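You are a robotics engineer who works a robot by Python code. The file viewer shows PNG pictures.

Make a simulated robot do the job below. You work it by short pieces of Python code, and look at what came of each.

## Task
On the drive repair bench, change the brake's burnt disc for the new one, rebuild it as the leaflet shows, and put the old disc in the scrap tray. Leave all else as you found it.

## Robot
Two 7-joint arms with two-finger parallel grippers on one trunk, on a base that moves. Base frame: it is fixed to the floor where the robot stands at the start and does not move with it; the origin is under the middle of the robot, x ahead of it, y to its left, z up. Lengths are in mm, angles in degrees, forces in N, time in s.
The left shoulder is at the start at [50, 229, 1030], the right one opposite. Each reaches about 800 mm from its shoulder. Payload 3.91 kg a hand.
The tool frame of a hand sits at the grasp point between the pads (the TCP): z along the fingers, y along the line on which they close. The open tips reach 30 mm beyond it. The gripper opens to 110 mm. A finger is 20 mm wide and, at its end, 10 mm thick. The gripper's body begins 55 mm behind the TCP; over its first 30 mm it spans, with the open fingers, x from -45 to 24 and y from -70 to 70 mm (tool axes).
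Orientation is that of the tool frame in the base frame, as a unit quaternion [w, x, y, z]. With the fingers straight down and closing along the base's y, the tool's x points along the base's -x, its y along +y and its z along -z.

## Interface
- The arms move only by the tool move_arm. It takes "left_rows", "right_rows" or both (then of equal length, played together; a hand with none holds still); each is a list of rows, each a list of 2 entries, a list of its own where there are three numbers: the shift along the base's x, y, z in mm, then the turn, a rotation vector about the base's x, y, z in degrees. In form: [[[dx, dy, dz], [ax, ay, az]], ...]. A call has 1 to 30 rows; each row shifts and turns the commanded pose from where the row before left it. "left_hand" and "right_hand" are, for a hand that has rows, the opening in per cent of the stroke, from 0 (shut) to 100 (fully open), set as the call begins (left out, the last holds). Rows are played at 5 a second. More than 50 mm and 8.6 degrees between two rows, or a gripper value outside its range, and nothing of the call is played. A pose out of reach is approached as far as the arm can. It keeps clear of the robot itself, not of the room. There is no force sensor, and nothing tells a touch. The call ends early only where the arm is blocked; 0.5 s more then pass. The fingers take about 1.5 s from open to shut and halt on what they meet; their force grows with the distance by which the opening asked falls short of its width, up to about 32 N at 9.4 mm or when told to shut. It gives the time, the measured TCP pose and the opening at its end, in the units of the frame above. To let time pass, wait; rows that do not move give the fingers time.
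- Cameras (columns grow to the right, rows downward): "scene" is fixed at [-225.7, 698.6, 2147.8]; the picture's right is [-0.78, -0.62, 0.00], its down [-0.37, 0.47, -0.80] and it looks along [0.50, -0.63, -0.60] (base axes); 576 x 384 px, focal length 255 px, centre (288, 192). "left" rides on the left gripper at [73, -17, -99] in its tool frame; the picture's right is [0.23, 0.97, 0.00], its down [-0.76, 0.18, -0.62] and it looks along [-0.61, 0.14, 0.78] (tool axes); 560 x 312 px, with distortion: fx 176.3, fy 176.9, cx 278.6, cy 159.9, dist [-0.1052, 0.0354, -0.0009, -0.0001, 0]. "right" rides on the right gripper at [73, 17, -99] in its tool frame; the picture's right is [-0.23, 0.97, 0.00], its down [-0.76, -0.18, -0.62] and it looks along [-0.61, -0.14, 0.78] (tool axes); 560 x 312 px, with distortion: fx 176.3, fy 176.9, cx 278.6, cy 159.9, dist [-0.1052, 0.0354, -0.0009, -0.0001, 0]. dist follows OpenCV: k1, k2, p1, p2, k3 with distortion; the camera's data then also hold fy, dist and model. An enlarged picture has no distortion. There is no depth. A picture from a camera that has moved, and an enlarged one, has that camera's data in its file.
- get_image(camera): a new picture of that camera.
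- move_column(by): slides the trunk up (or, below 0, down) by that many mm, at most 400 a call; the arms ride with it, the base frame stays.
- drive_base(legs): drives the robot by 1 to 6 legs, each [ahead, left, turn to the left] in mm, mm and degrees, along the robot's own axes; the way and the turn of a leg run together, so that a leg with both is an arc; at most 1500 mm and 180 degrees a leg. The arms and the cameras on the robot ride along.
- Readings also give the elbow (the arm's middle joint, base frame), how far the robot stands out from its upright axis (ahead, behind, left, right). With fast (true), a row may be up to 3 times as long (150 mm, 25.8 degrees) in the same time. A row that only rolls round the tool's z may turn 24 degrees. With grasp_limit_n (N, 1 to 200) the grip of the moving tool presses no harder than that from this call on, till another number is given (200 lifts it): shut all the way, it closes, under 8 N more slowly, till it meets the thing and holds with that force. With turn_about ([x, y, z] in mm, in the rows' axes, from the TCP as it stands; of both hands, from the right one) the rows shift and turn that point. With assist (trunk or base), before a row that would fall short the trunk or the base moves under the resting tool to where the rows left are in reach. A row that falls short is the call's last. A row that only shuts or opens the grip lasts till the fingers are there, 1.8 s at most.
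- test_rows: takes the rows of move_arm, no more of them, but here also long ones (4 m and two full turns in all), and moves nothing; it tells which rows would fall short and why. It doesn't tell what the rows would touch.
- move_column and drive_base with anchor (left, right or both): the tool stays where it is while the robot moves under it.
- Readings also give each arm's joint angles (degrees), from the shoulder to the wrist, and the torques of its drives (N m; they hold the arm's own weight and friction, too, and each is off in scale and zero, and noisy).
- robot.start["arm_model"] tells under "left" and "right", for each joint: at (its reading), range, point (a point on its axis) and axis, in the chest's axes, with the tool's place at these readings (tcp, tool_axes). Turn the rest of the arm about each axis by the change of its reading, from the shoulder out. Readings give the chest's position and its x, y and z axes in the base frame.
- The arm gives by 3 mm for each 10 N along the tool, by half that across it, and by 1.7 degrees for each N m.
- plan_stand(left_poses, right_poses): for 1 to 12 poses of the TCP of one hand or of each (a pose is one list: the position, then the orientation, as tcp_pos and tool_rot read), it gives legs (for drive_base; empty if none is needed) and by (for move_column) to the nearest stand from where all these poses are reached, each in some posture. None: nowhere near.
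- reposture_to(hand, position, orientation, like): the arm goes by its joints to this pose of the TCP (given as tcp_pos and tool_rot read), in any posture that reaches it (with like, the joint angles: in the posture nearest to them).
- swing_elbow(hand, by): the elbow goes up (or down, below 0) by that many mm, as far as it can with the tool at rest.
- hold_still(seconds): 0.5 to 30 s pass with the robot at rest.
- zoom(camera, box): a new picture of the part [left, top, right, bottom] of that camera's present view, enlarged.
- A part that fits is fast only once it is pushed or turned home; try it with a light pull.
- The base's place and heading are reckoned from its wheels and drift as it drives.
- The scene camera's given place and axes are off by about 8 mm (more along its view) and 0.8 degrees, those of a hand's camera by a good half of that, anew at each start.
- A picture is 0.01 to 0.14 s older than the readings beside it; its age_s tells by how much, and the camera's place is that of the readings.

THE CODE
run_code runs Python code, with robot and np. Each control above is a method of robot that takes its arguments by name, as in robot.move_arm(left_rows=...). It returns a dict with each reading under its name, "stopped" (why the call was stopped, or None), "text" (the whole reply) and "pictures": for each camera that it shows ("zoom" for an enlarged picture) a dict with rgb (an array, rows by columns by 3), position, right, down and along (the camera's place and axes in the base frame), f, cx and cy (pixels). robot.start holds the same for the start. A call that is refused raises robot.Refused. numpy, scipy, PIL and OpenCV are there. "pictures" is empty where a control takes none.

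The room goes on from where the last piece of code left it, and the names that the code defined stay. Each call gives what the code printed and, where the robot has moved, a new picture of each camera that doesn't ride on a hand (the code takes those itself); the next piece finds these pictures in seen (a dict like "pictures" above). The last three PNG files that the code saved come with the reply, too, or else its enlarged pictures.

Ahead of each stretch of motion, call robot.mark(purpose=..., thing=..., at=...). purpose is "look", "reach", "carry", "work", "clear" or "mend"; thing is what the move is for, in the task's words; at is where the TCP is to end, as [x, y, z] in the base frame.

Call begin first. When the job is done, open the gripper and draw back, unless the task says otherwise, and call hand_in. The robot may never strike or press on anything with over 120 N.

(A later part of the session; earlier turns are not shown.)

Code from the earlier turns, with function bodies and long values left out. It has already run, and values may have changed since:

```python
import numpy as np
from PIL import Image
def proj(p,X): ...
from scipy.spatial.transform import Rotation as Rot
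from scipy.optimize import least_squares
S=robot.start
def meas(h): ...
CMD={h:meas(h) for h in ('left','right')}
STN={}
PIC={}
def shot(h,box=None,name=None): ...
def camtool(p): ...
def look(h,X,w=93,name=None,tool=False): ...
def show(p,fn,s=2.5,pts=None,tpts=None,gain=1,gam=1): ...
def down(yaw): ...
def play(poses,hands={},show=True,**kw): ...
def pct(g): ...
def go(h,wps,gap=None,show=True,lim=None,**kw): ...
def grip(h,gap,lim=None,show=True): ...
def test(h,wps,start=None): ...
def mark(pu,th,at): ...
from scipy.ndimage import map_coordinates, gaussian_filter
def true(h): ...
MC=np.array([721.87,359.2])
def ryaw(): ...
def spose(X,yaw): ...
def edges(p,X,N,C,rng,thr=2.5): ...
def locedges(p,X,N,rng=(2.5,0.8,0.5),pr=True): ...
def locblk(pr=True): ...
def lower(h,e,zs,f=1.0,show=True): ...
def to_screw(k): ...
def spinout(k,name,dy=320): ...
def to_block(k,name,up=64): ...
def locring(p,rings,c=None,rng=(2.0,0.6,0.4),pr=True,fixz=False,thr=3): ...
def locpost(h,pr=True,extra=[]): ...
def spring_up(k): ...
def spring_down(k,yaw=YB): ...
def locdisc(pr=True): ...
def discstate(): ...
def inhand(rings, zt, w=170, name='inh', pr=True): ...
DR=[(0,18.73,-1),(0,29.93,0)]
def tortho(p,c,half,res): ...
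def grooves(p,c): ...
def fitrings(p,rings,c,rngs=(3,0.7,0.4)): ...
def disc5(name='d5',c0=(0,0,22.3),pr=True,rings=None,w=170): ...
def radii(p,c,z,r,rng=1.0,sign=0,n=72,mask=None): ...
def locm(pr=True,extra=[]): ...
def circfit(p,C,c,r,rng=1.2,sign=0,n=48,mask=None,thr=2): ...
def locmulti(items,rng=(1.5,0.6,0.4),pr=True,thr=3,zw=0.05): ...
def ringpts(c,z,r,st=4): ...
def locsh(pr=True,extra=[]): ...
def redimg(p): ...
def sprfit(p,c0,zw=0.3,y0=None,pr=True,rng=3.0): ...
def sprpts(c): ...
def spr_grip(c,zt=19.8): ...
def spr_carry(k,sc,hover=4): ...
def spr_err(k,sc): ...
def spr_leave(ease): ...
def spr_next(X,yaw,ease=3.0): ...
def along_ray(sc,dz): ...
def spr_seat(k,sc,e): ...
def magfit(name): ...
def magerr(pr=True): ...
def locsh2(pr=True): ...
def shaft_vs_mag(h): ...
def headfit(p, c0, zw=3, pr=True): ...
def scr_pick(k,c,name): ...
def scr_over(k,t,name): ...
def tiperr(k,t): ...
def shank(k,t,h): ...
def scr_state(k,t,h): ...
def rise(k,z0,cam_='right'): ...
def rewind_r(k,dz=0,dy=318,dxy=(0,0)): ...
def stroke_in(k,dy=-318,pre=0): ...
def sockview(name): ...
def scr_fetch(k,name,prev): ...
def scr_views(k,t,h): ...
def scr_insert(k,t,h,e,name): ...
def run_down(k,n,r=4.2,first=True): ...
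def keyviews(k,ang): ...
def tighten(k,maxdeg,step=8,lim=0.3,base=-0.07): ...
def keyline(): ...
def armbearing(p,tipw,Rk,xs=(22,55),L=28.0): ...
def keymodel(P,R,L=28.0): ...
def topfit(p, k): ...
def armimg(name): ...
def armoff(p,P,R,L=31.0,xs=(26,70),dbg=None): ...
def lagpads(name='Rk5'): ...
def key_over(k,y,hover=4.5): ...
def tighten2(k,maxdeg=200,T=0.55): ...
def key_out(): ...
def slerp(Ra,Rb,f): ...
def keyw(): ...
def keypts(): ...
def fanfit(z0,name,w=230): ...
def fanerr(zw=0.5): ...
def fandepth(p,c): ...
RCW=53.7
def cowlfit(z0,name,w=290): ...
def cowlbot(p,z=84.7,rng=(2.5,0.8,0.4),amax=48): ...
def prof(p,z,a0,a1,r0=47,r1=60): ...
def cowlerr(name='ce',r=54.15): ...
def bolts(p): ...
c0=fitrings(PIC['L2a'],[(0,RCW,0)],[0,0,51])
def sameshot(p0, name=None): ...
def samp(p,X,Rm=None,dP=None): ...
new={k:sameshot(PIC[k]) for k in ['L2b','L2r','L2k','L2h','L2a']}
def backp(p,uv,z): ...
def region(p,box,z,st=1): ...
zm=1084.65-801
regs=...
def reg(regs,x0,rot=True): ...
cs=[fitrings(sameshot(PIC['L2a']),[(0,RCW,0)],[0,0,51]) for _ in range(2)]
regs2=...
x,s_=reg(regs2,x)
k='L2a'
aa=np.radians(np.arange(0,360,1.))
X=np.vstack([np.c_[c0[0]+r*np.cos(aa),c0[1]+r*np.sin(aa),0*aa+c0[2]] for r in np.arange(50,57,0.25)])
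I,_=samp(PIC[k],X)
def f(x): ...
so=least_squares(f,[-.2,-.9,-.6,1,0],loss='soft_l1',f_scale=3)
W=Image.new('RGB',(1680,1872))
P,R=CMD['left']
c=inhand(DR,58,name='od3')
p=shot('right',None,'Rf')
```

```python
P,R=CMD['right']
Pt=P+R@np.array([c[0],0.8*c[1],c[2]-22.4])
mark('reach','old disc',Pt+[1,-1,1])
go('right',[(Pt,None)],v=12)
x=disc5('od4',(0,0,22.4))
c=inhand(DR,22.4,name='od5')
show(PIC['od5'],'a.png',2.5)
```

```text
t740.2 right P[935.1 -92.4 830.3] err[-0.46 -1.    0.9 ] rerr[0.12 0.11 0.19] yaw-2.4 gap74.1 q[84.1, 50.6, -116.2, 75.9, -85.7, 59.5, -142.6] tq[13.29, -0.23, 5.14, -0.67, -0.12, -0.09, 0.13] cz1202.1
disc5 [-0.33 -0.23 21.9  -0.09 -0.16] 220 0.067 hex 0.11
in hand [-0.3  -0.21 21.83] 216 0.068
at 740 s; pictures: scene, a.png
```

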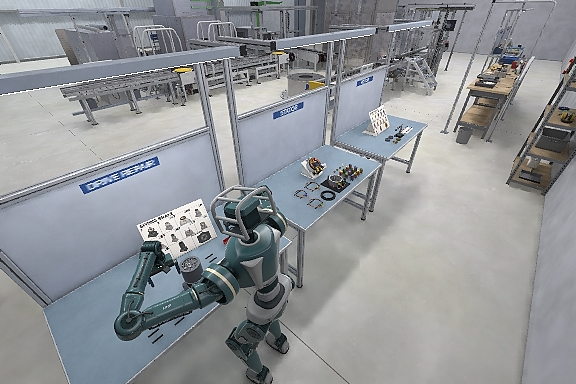

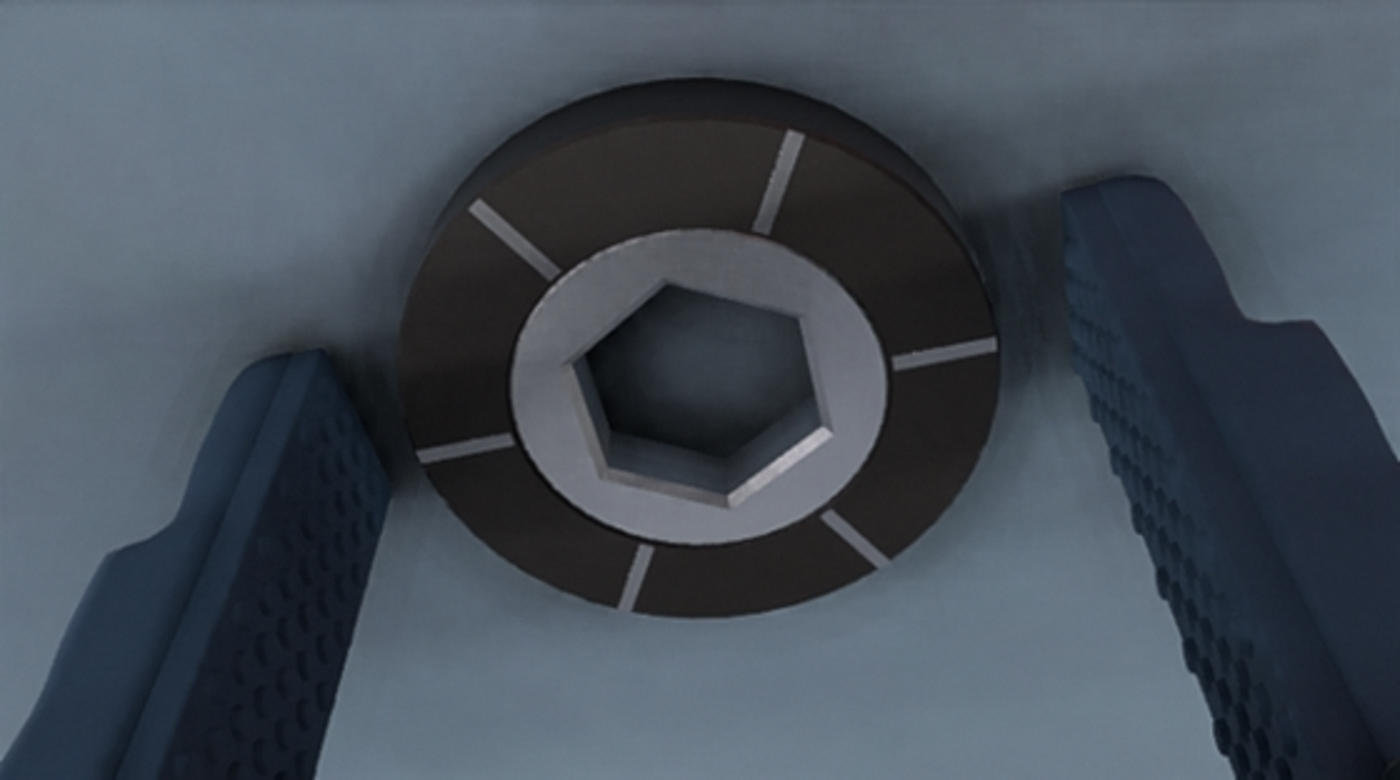

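```python
P,R=CMD['right']
grip('right',0,lim=200)
x0=disc5('od6',(0,0,21.9))
mark('carry','old disc',[822,-11,834])
go('right',[(P+[0,0,5],None)],v=2.5)
x1=disc5('od7',(0,0,21.9))
show(PIC['od7'],'a.png',2.5)
test('right',[([933,-90,875],R),([822,-11,875],R),([822,-11,830],R)])
```

```text
t741.3 right P[935.1 -92.4 830.2] err[-0.46 -1.    0.8 ] rerr[ 0.01  0.23 -0.04] yaw-2.6 gap58.8 q[84.1, 50.6, -116.2, 76.0, -85.8, 59.5, -142.2] tq[13.17, 0.48, 5.63, -0.82, -0.03, 0.08, 0.09] cz1202.1
disc5 [-0.38  0.08 21.56 -0.13 -0.06] 214 0.069 hex -0.46
t742.1 right P[936.2 -91.8 833.7] err[ 0.64 -0.4  -0.7 ] rerr[ 0.01  0.23 -0.04] yaw-2.6 gap58.8 q[84.7, 50.9, -116.1, 76.8, -86.0, 60.0, -141.9] tq[14.16, 0.57, 5.64, -1.04, 0.0, 0.1, 0.06] cz1202.1
disc5 [-0.36  0.08 21.53 -0.15 -0.05] 212 0.071 hex -0.44
every row is in reach
at 742 s; pictures: scene, a.png
```

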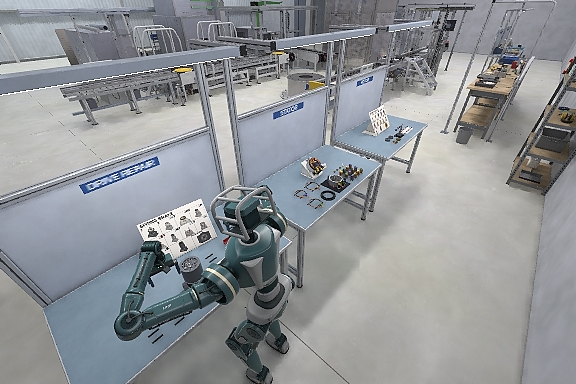

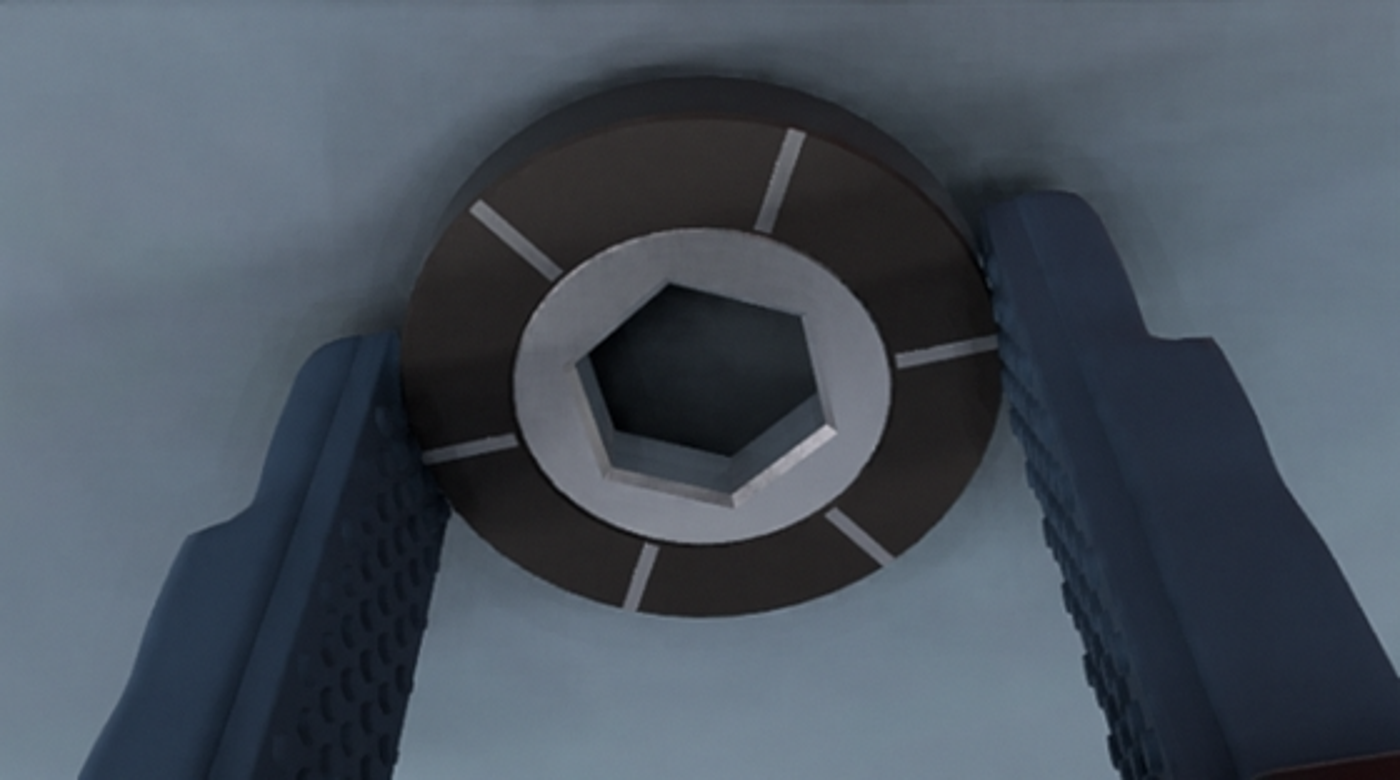

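```python
P,R=CMD['right']
print(robot.start['arm_model']['right'] if False else [j['range'] for j in robot.start['arm_model']['right']['joints']] if 'joints' in robot.start['arm_model']['right'] else robot.start['arm_model']['right'])
for yw in (40,-48):
    test('right',[([933,-90,875],R),([822,-11,875],down(yw)),([822,-11,830],down(yw))])
p=PIC['R_tray'];show(p,'a.png',2.5,pts=[[757,-60,827],[762,48,827],[889,38,827],[883,-70,827],[822,-11,804]])
print(STN[p['key']]['P'])
```

```text
{'at': [98.88, 36.81, -66.24, 107.06, -73.32, 115.16, -104.5], 'range': [[-66.0, 170.0], [-23.0, 147.0], [-147.0, 147.0], [2.0, 144.0], [-164.0, 164.0], [-115.0, 115.0], [-172.0, 172.0]], 'point': [[50.0, -164.6, 0.0], [50.0, -229.0, 0.0], [123.6, -284.7, 11.5], [304.8, -400.1, 48.0], [344.5, -323.1, 94.0], [390.7, -144.3, 180.7], [390.7, -144.3, 125.7]], 'axis': [[0.0, -1.0, 0.0], [0.1544, 0.0, -0.988], [0.7911, -0.5991, 0.1236], [-0.3797, -0.3225, 0.867], [0.2265, 0.8763, 0.4252], [-0.9682, 0.2502, 0.0], [0.0, 0.0, -1.0]], 'slides': [False, False, False, False, False, False, False], 'tcp': [390.7, -144.3, -9.3], 'tool_axes': [[-1.0, -0.0001, 0.0], [-0.0001, 1.0, 0.0], [0.0, 0.0, -1.0]]}
every row is in reach
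every row is in reach
[ 787.05  106.42 1190.67]
at 742 s; pictures: scene, a.png
```

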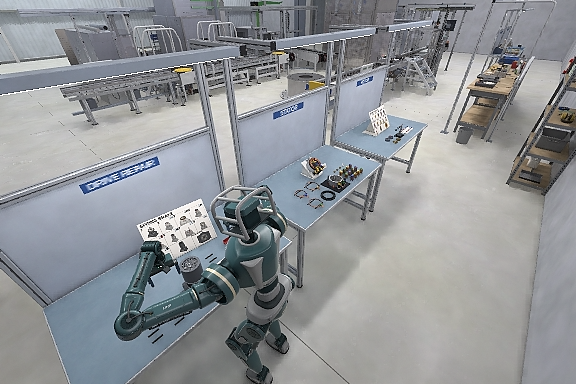

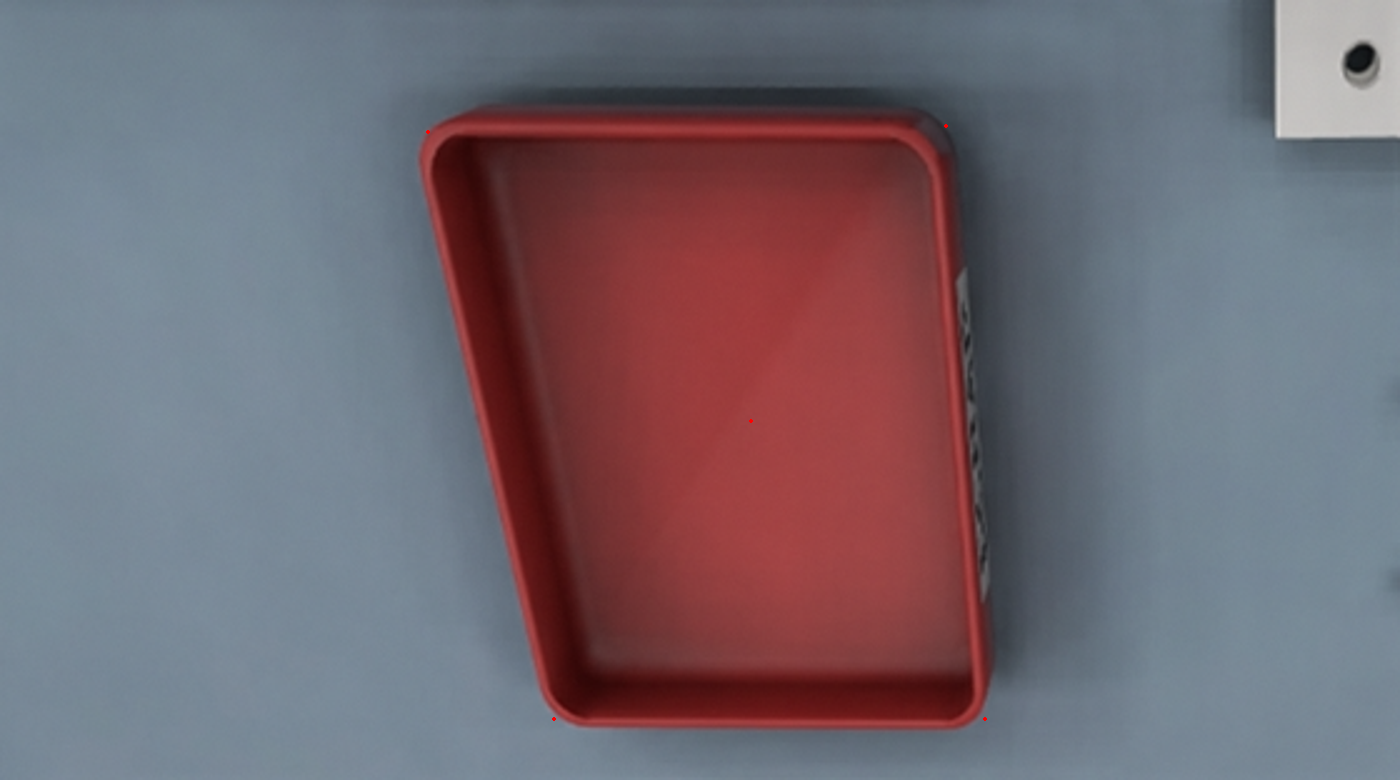

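```python
P,R=CMD['right']
go('right',[([P[0]-2,P[1]+1,874],None,12),([823,-10,876],down(-48),22),([823,-10,842],None,12)])
x1=disc5('od8',(0,0,21.6))
p=shot('right',None,'Rt1')
show(p,'a.png',2.5,pts=[[757,-60,827],[762,48,827],[889,38,827],[883,-70,827],[822,-11,804]],gam=0.8)
```

```text
t745.4 right P[823.  -10.1 841.7] err[ 0.  -0.1 -0.3] rerr[ 0.36 -0.04  0.1 ] yaw-47.9 gap58.8 q[88.2, 53.8, -120.8, 106.9, -101.4, 59.4, -65.5] tq[10.96, -0.88, 5.33, 0.14, -0.13, -0.06, 0.13] cz1201.7
disc5 [-1.18 -0.07 22.11 -0.3   0.47] 197 0.055 hex -0.31
at 745 s; pictures: scene, a.png
```

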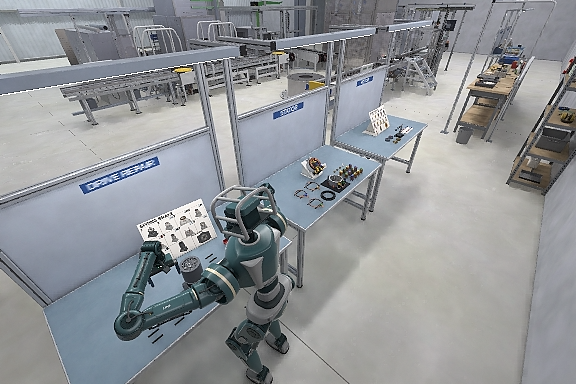

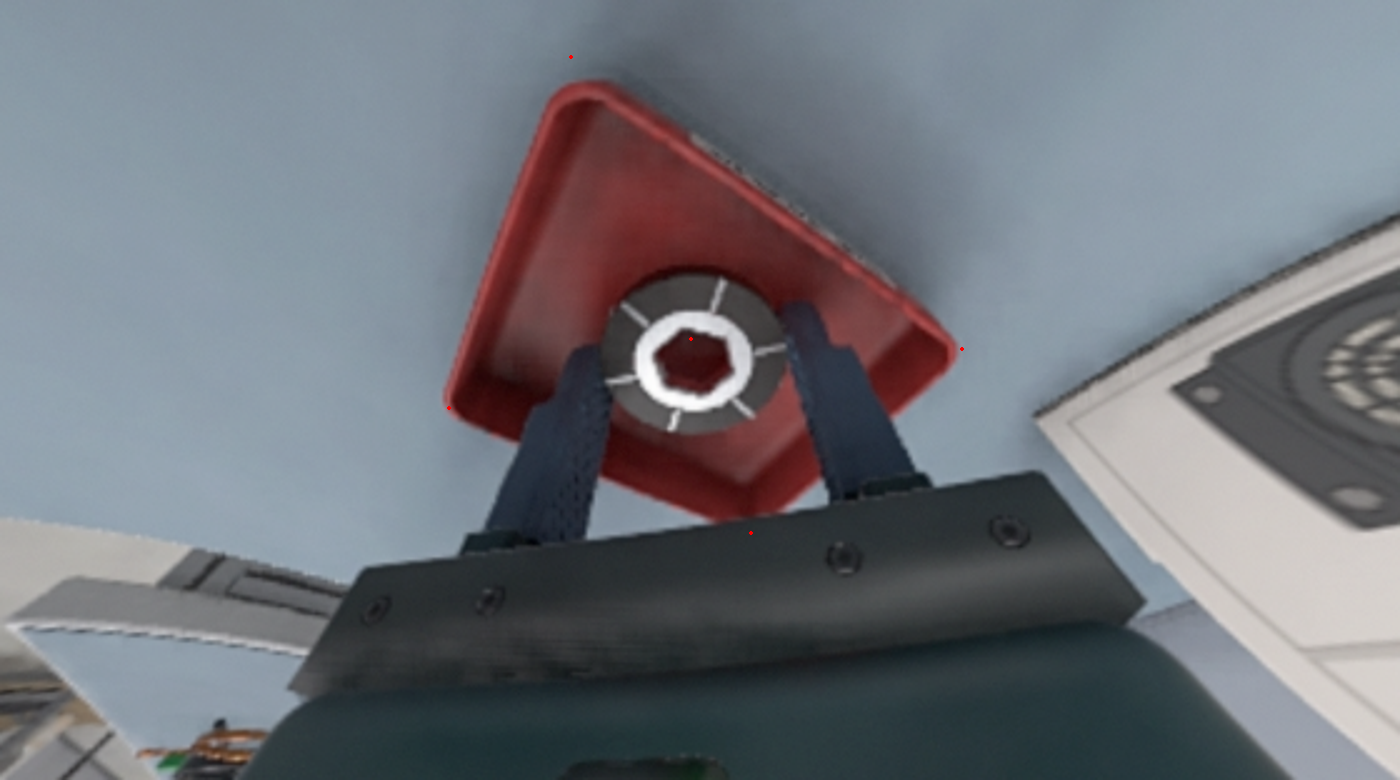

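```python
P,R=CMD['right']
go('right',[([P[0],P[1],832.0],None)],v=4)
x1=disc5('od9',(-1.1,0,22.1))
print(true('right')[0])
show(PIC['od9'],'a.png',2.5,gam=0.8)
```

```text
t746.3 right P[823.1  -9.8 834.5] err[0.1 0.2 2.5] rerr[0.05 0.1  0.1 ] yaw-47.9 gap58.8 q[87.1, 53.2, -121.0, 106.0, -102.0, 58.7, -65.4] tq[10.34, -0.97, 4.98, 0.52, -0.31, -0.42, 0.16] cz1201.8
disc5 [-1.09 -0.04 22.01 -0.25  0.61] 197 0.052 hex -0.31
[822.77  -9.87 833.84]
at 746 s; pictures: scene, a.png
```

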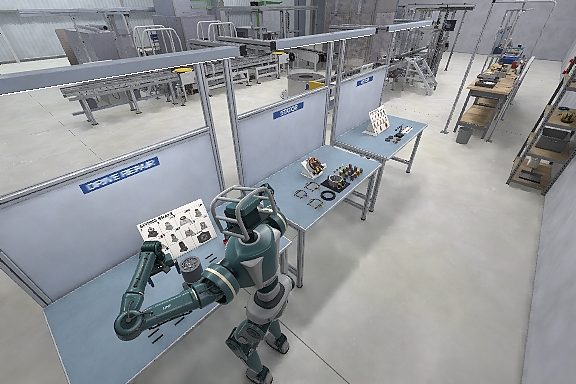

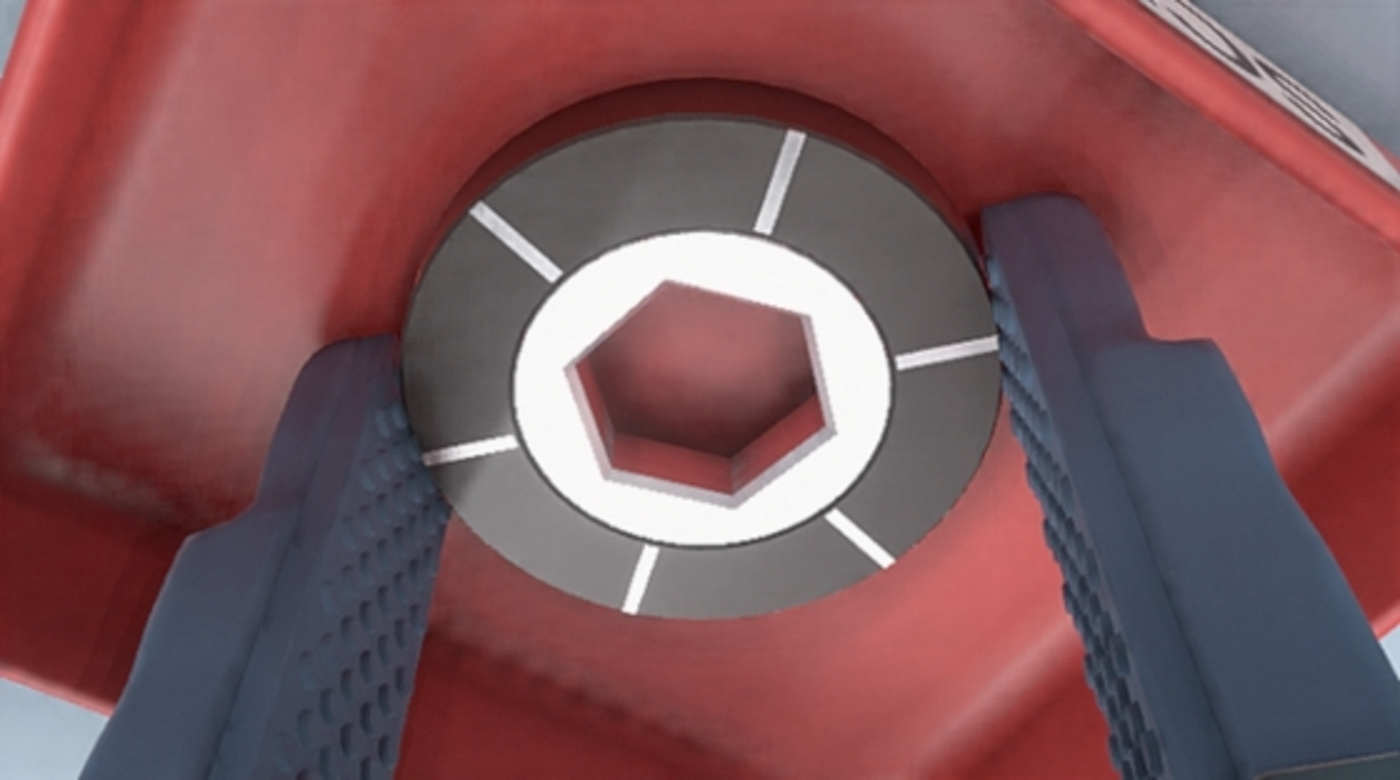

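```python
P,R=CMD['right']
mark('clear','old disc',[730,-90,1050])
play({'right':[(np.array([P[0],P[1],833.7]),R)]*3},{'right':pct(69)})
assert S['right_finger_gap']>65
go('right',[([P[0],P[1],880],None)],v=14)
c=inhand(DR,68,name='od10')
go('right',[([815,-16,915],None),([730,-90,1050],down(-20))],gap=110)
p=shot('right',None,'Rend');pl=shot('left',None,'Lend')
pt=look('right',[822,-11,810],130,'Rend_t')
show(p,'a.png',2.5);show(pl,'b.png',2.5);show(pt,'c.png',2)
```

```text
t747.0 right P[823.2  -9.5 834.5] err[0.2 0.5 0.8] rerr[0.09 0.21 0.2 ] yaw-47.8 gap68.6 q[87.1, 53.2, -121.0, 106.1, -102.1, 58.7, -65.3] tq[10.93, -0.03, 5.67, 0.55, -0.06, -0.05, 0.08] cz1201.6
t748.4 right P[822.8 -10.4 880.6] err[-0.2 -0.4  0.6] rerr[0.26 0.01 0.1 ] yaw-47.9 gap68.6 q[92.4, 56.6, -118.6, 110.8, -98.6, 64.7, -66.2] tq[11.52, -1.07, 5.65, -0.08, 0.03, 0.05, 0.04] cz1201.7
in hand [-1.83  1.65 70.21] 198 0.071
t750.6 right P[ 729.7  -89.1 1049.5] err[-0.3  0.9 -0.5] rerr[ 0.07 -0.25 -0.04] yaw-20.0 gap109.9 q[116.0, 87.0, -107.6, 135.4, -83.2, 94.7, -101.4] tq[4.93, -4.33, 4.83, -0.73, -0.15, -0.01, 0.17] cz1201.8
at 751 s; pictures: scene, a.png, b.png, c.png
```

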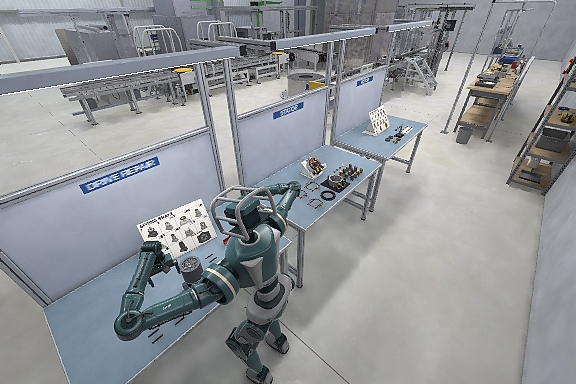

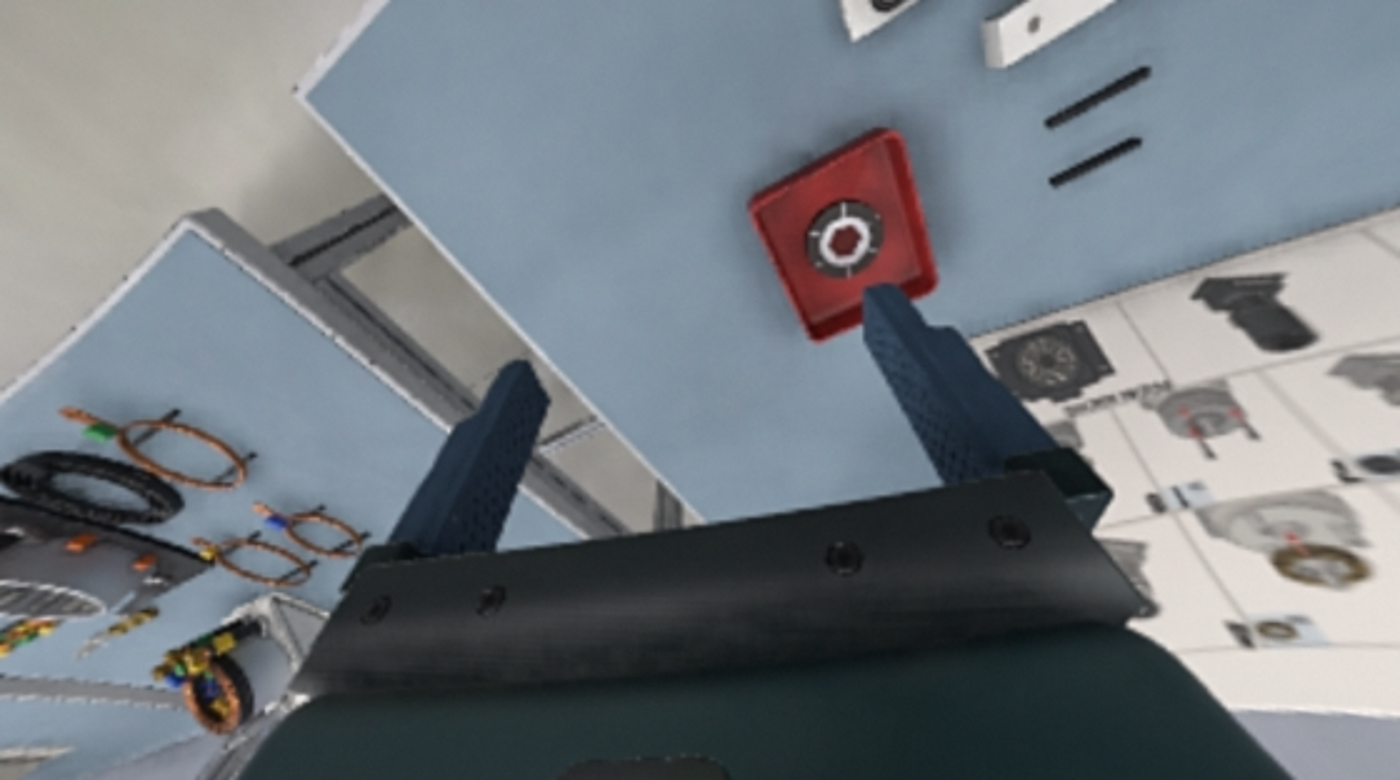

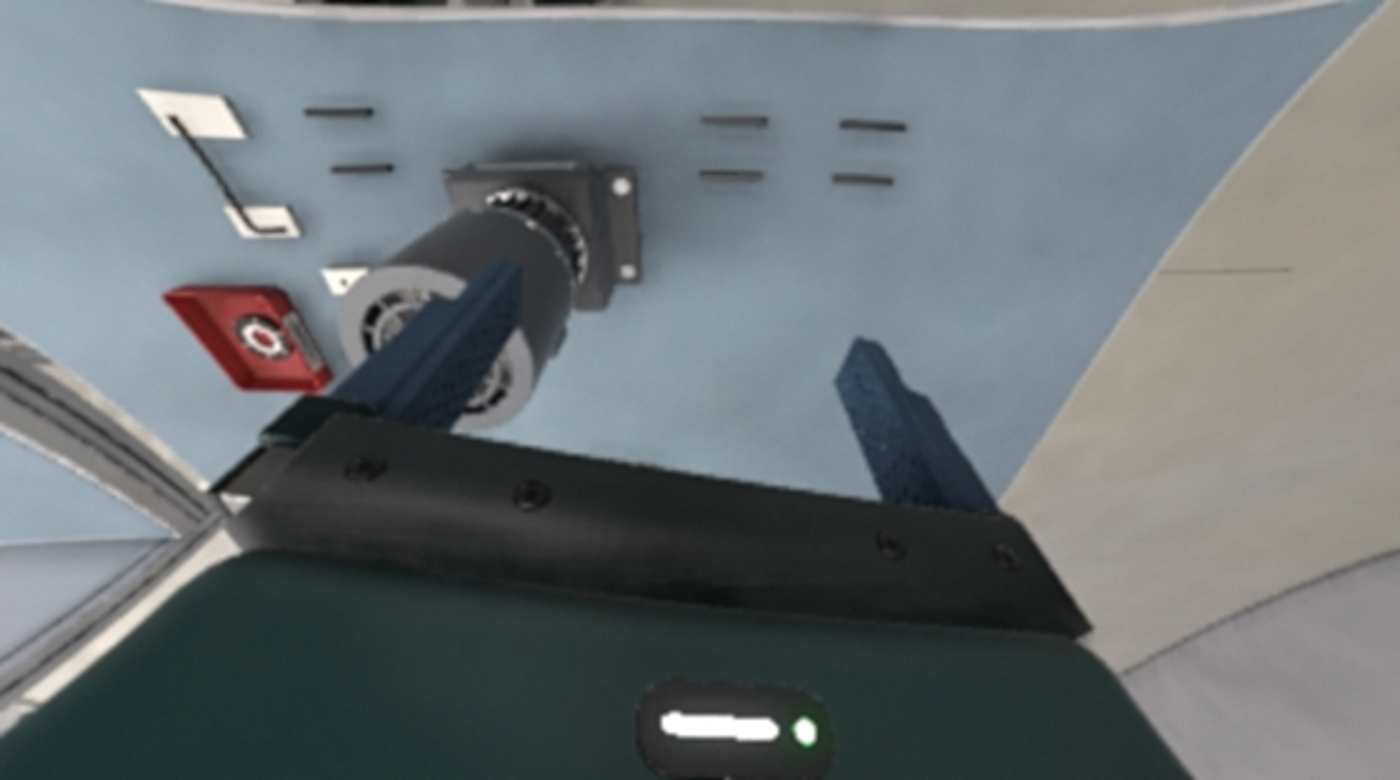

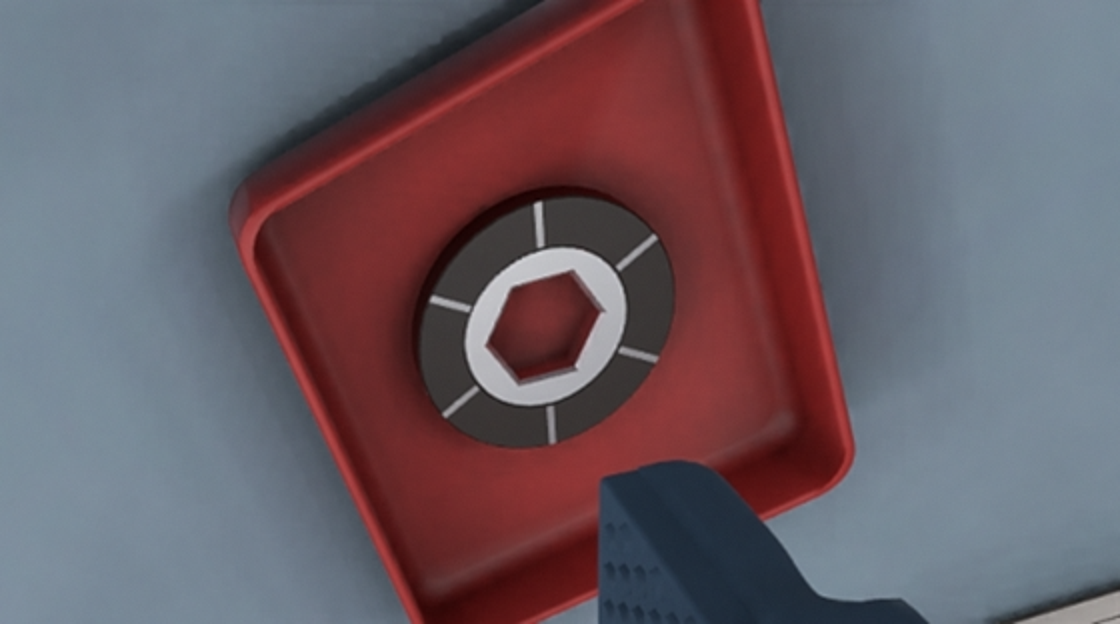

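```python
a=look('left',[MC[0]-25,MC[1]+45,936],110,'Lend_s')
b=shot('left',[40,25,160,105],'Lend_k')
r=robot.zoom(camera='scene',box=[125,190,275,350])['pictures']['zoom']
r2=robot.zoom(camera='scene',box=[130,193,226,270])['pictures']['zoom']
W=Image.new('RGB',(1900,530));W.paste(show(a,None,1.69,gam=0.8),(0,0));W.paste(show(b,None,1.69),(950,0));W.save('a.png')
Image.fromarray(r['rgb']).resize((r['rgb'].shape[1]*2,r['rgb'].shape[0]*2),Image.BICUBIC).save('b.png')
Image.fromarray(r2['rgb']).resize((r2['rgb'].shape[1]*3,r2['rgb'].shape[0]*3),Image.BICUBIC).save('c.png')
print(S['left_finger_gap'],S['right_finger_gap'],meas('left')[0],meas('right')[0])
```

```text
109.6 109.9 [ 670.5  501.  1132.7] [ 729.7  -89.1 1049.5]
at 751 s; pictures: a.png, b.png, c.png
```

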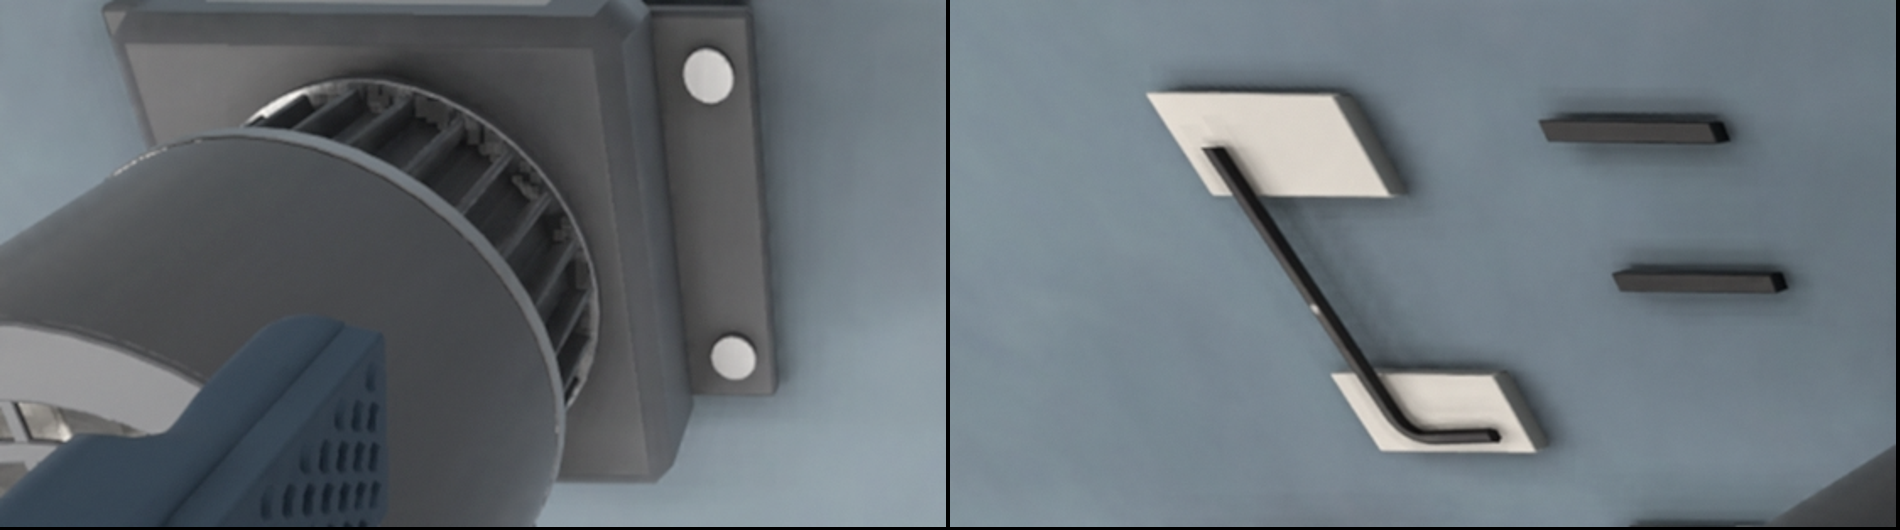

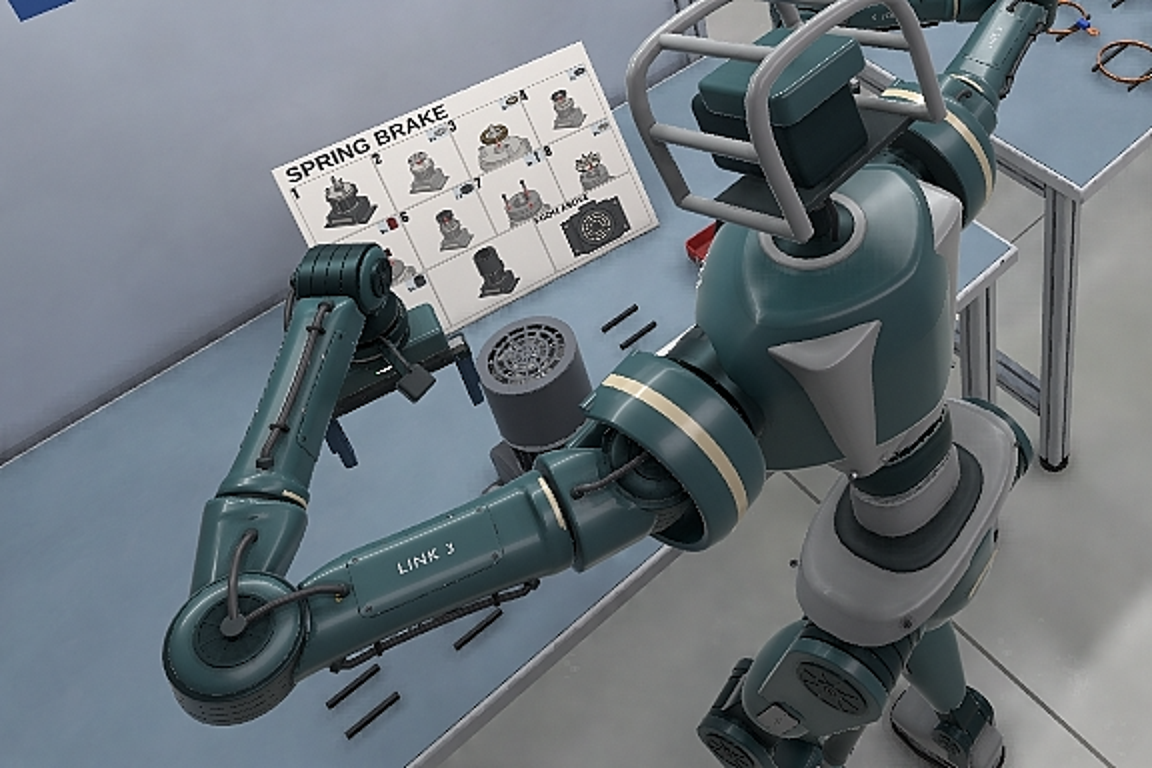

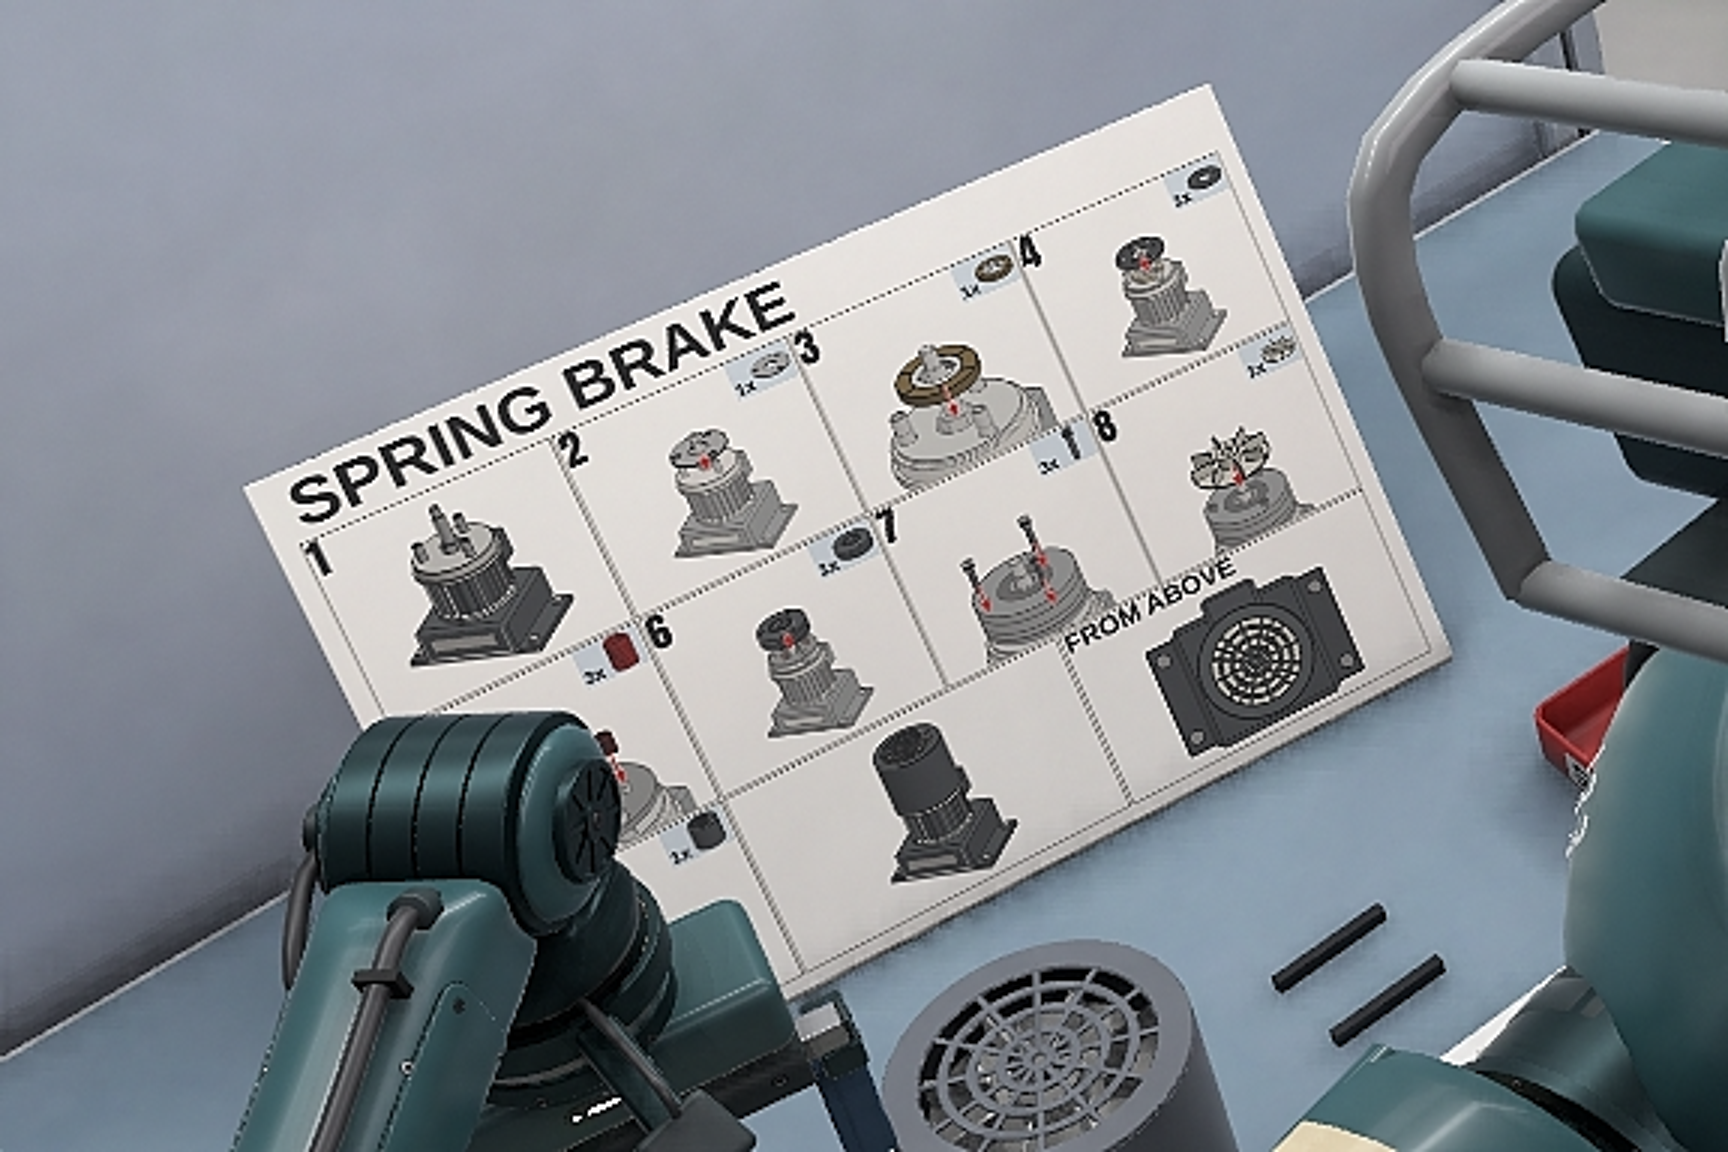

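Request:
hand_in()

```text
Handed in.
```

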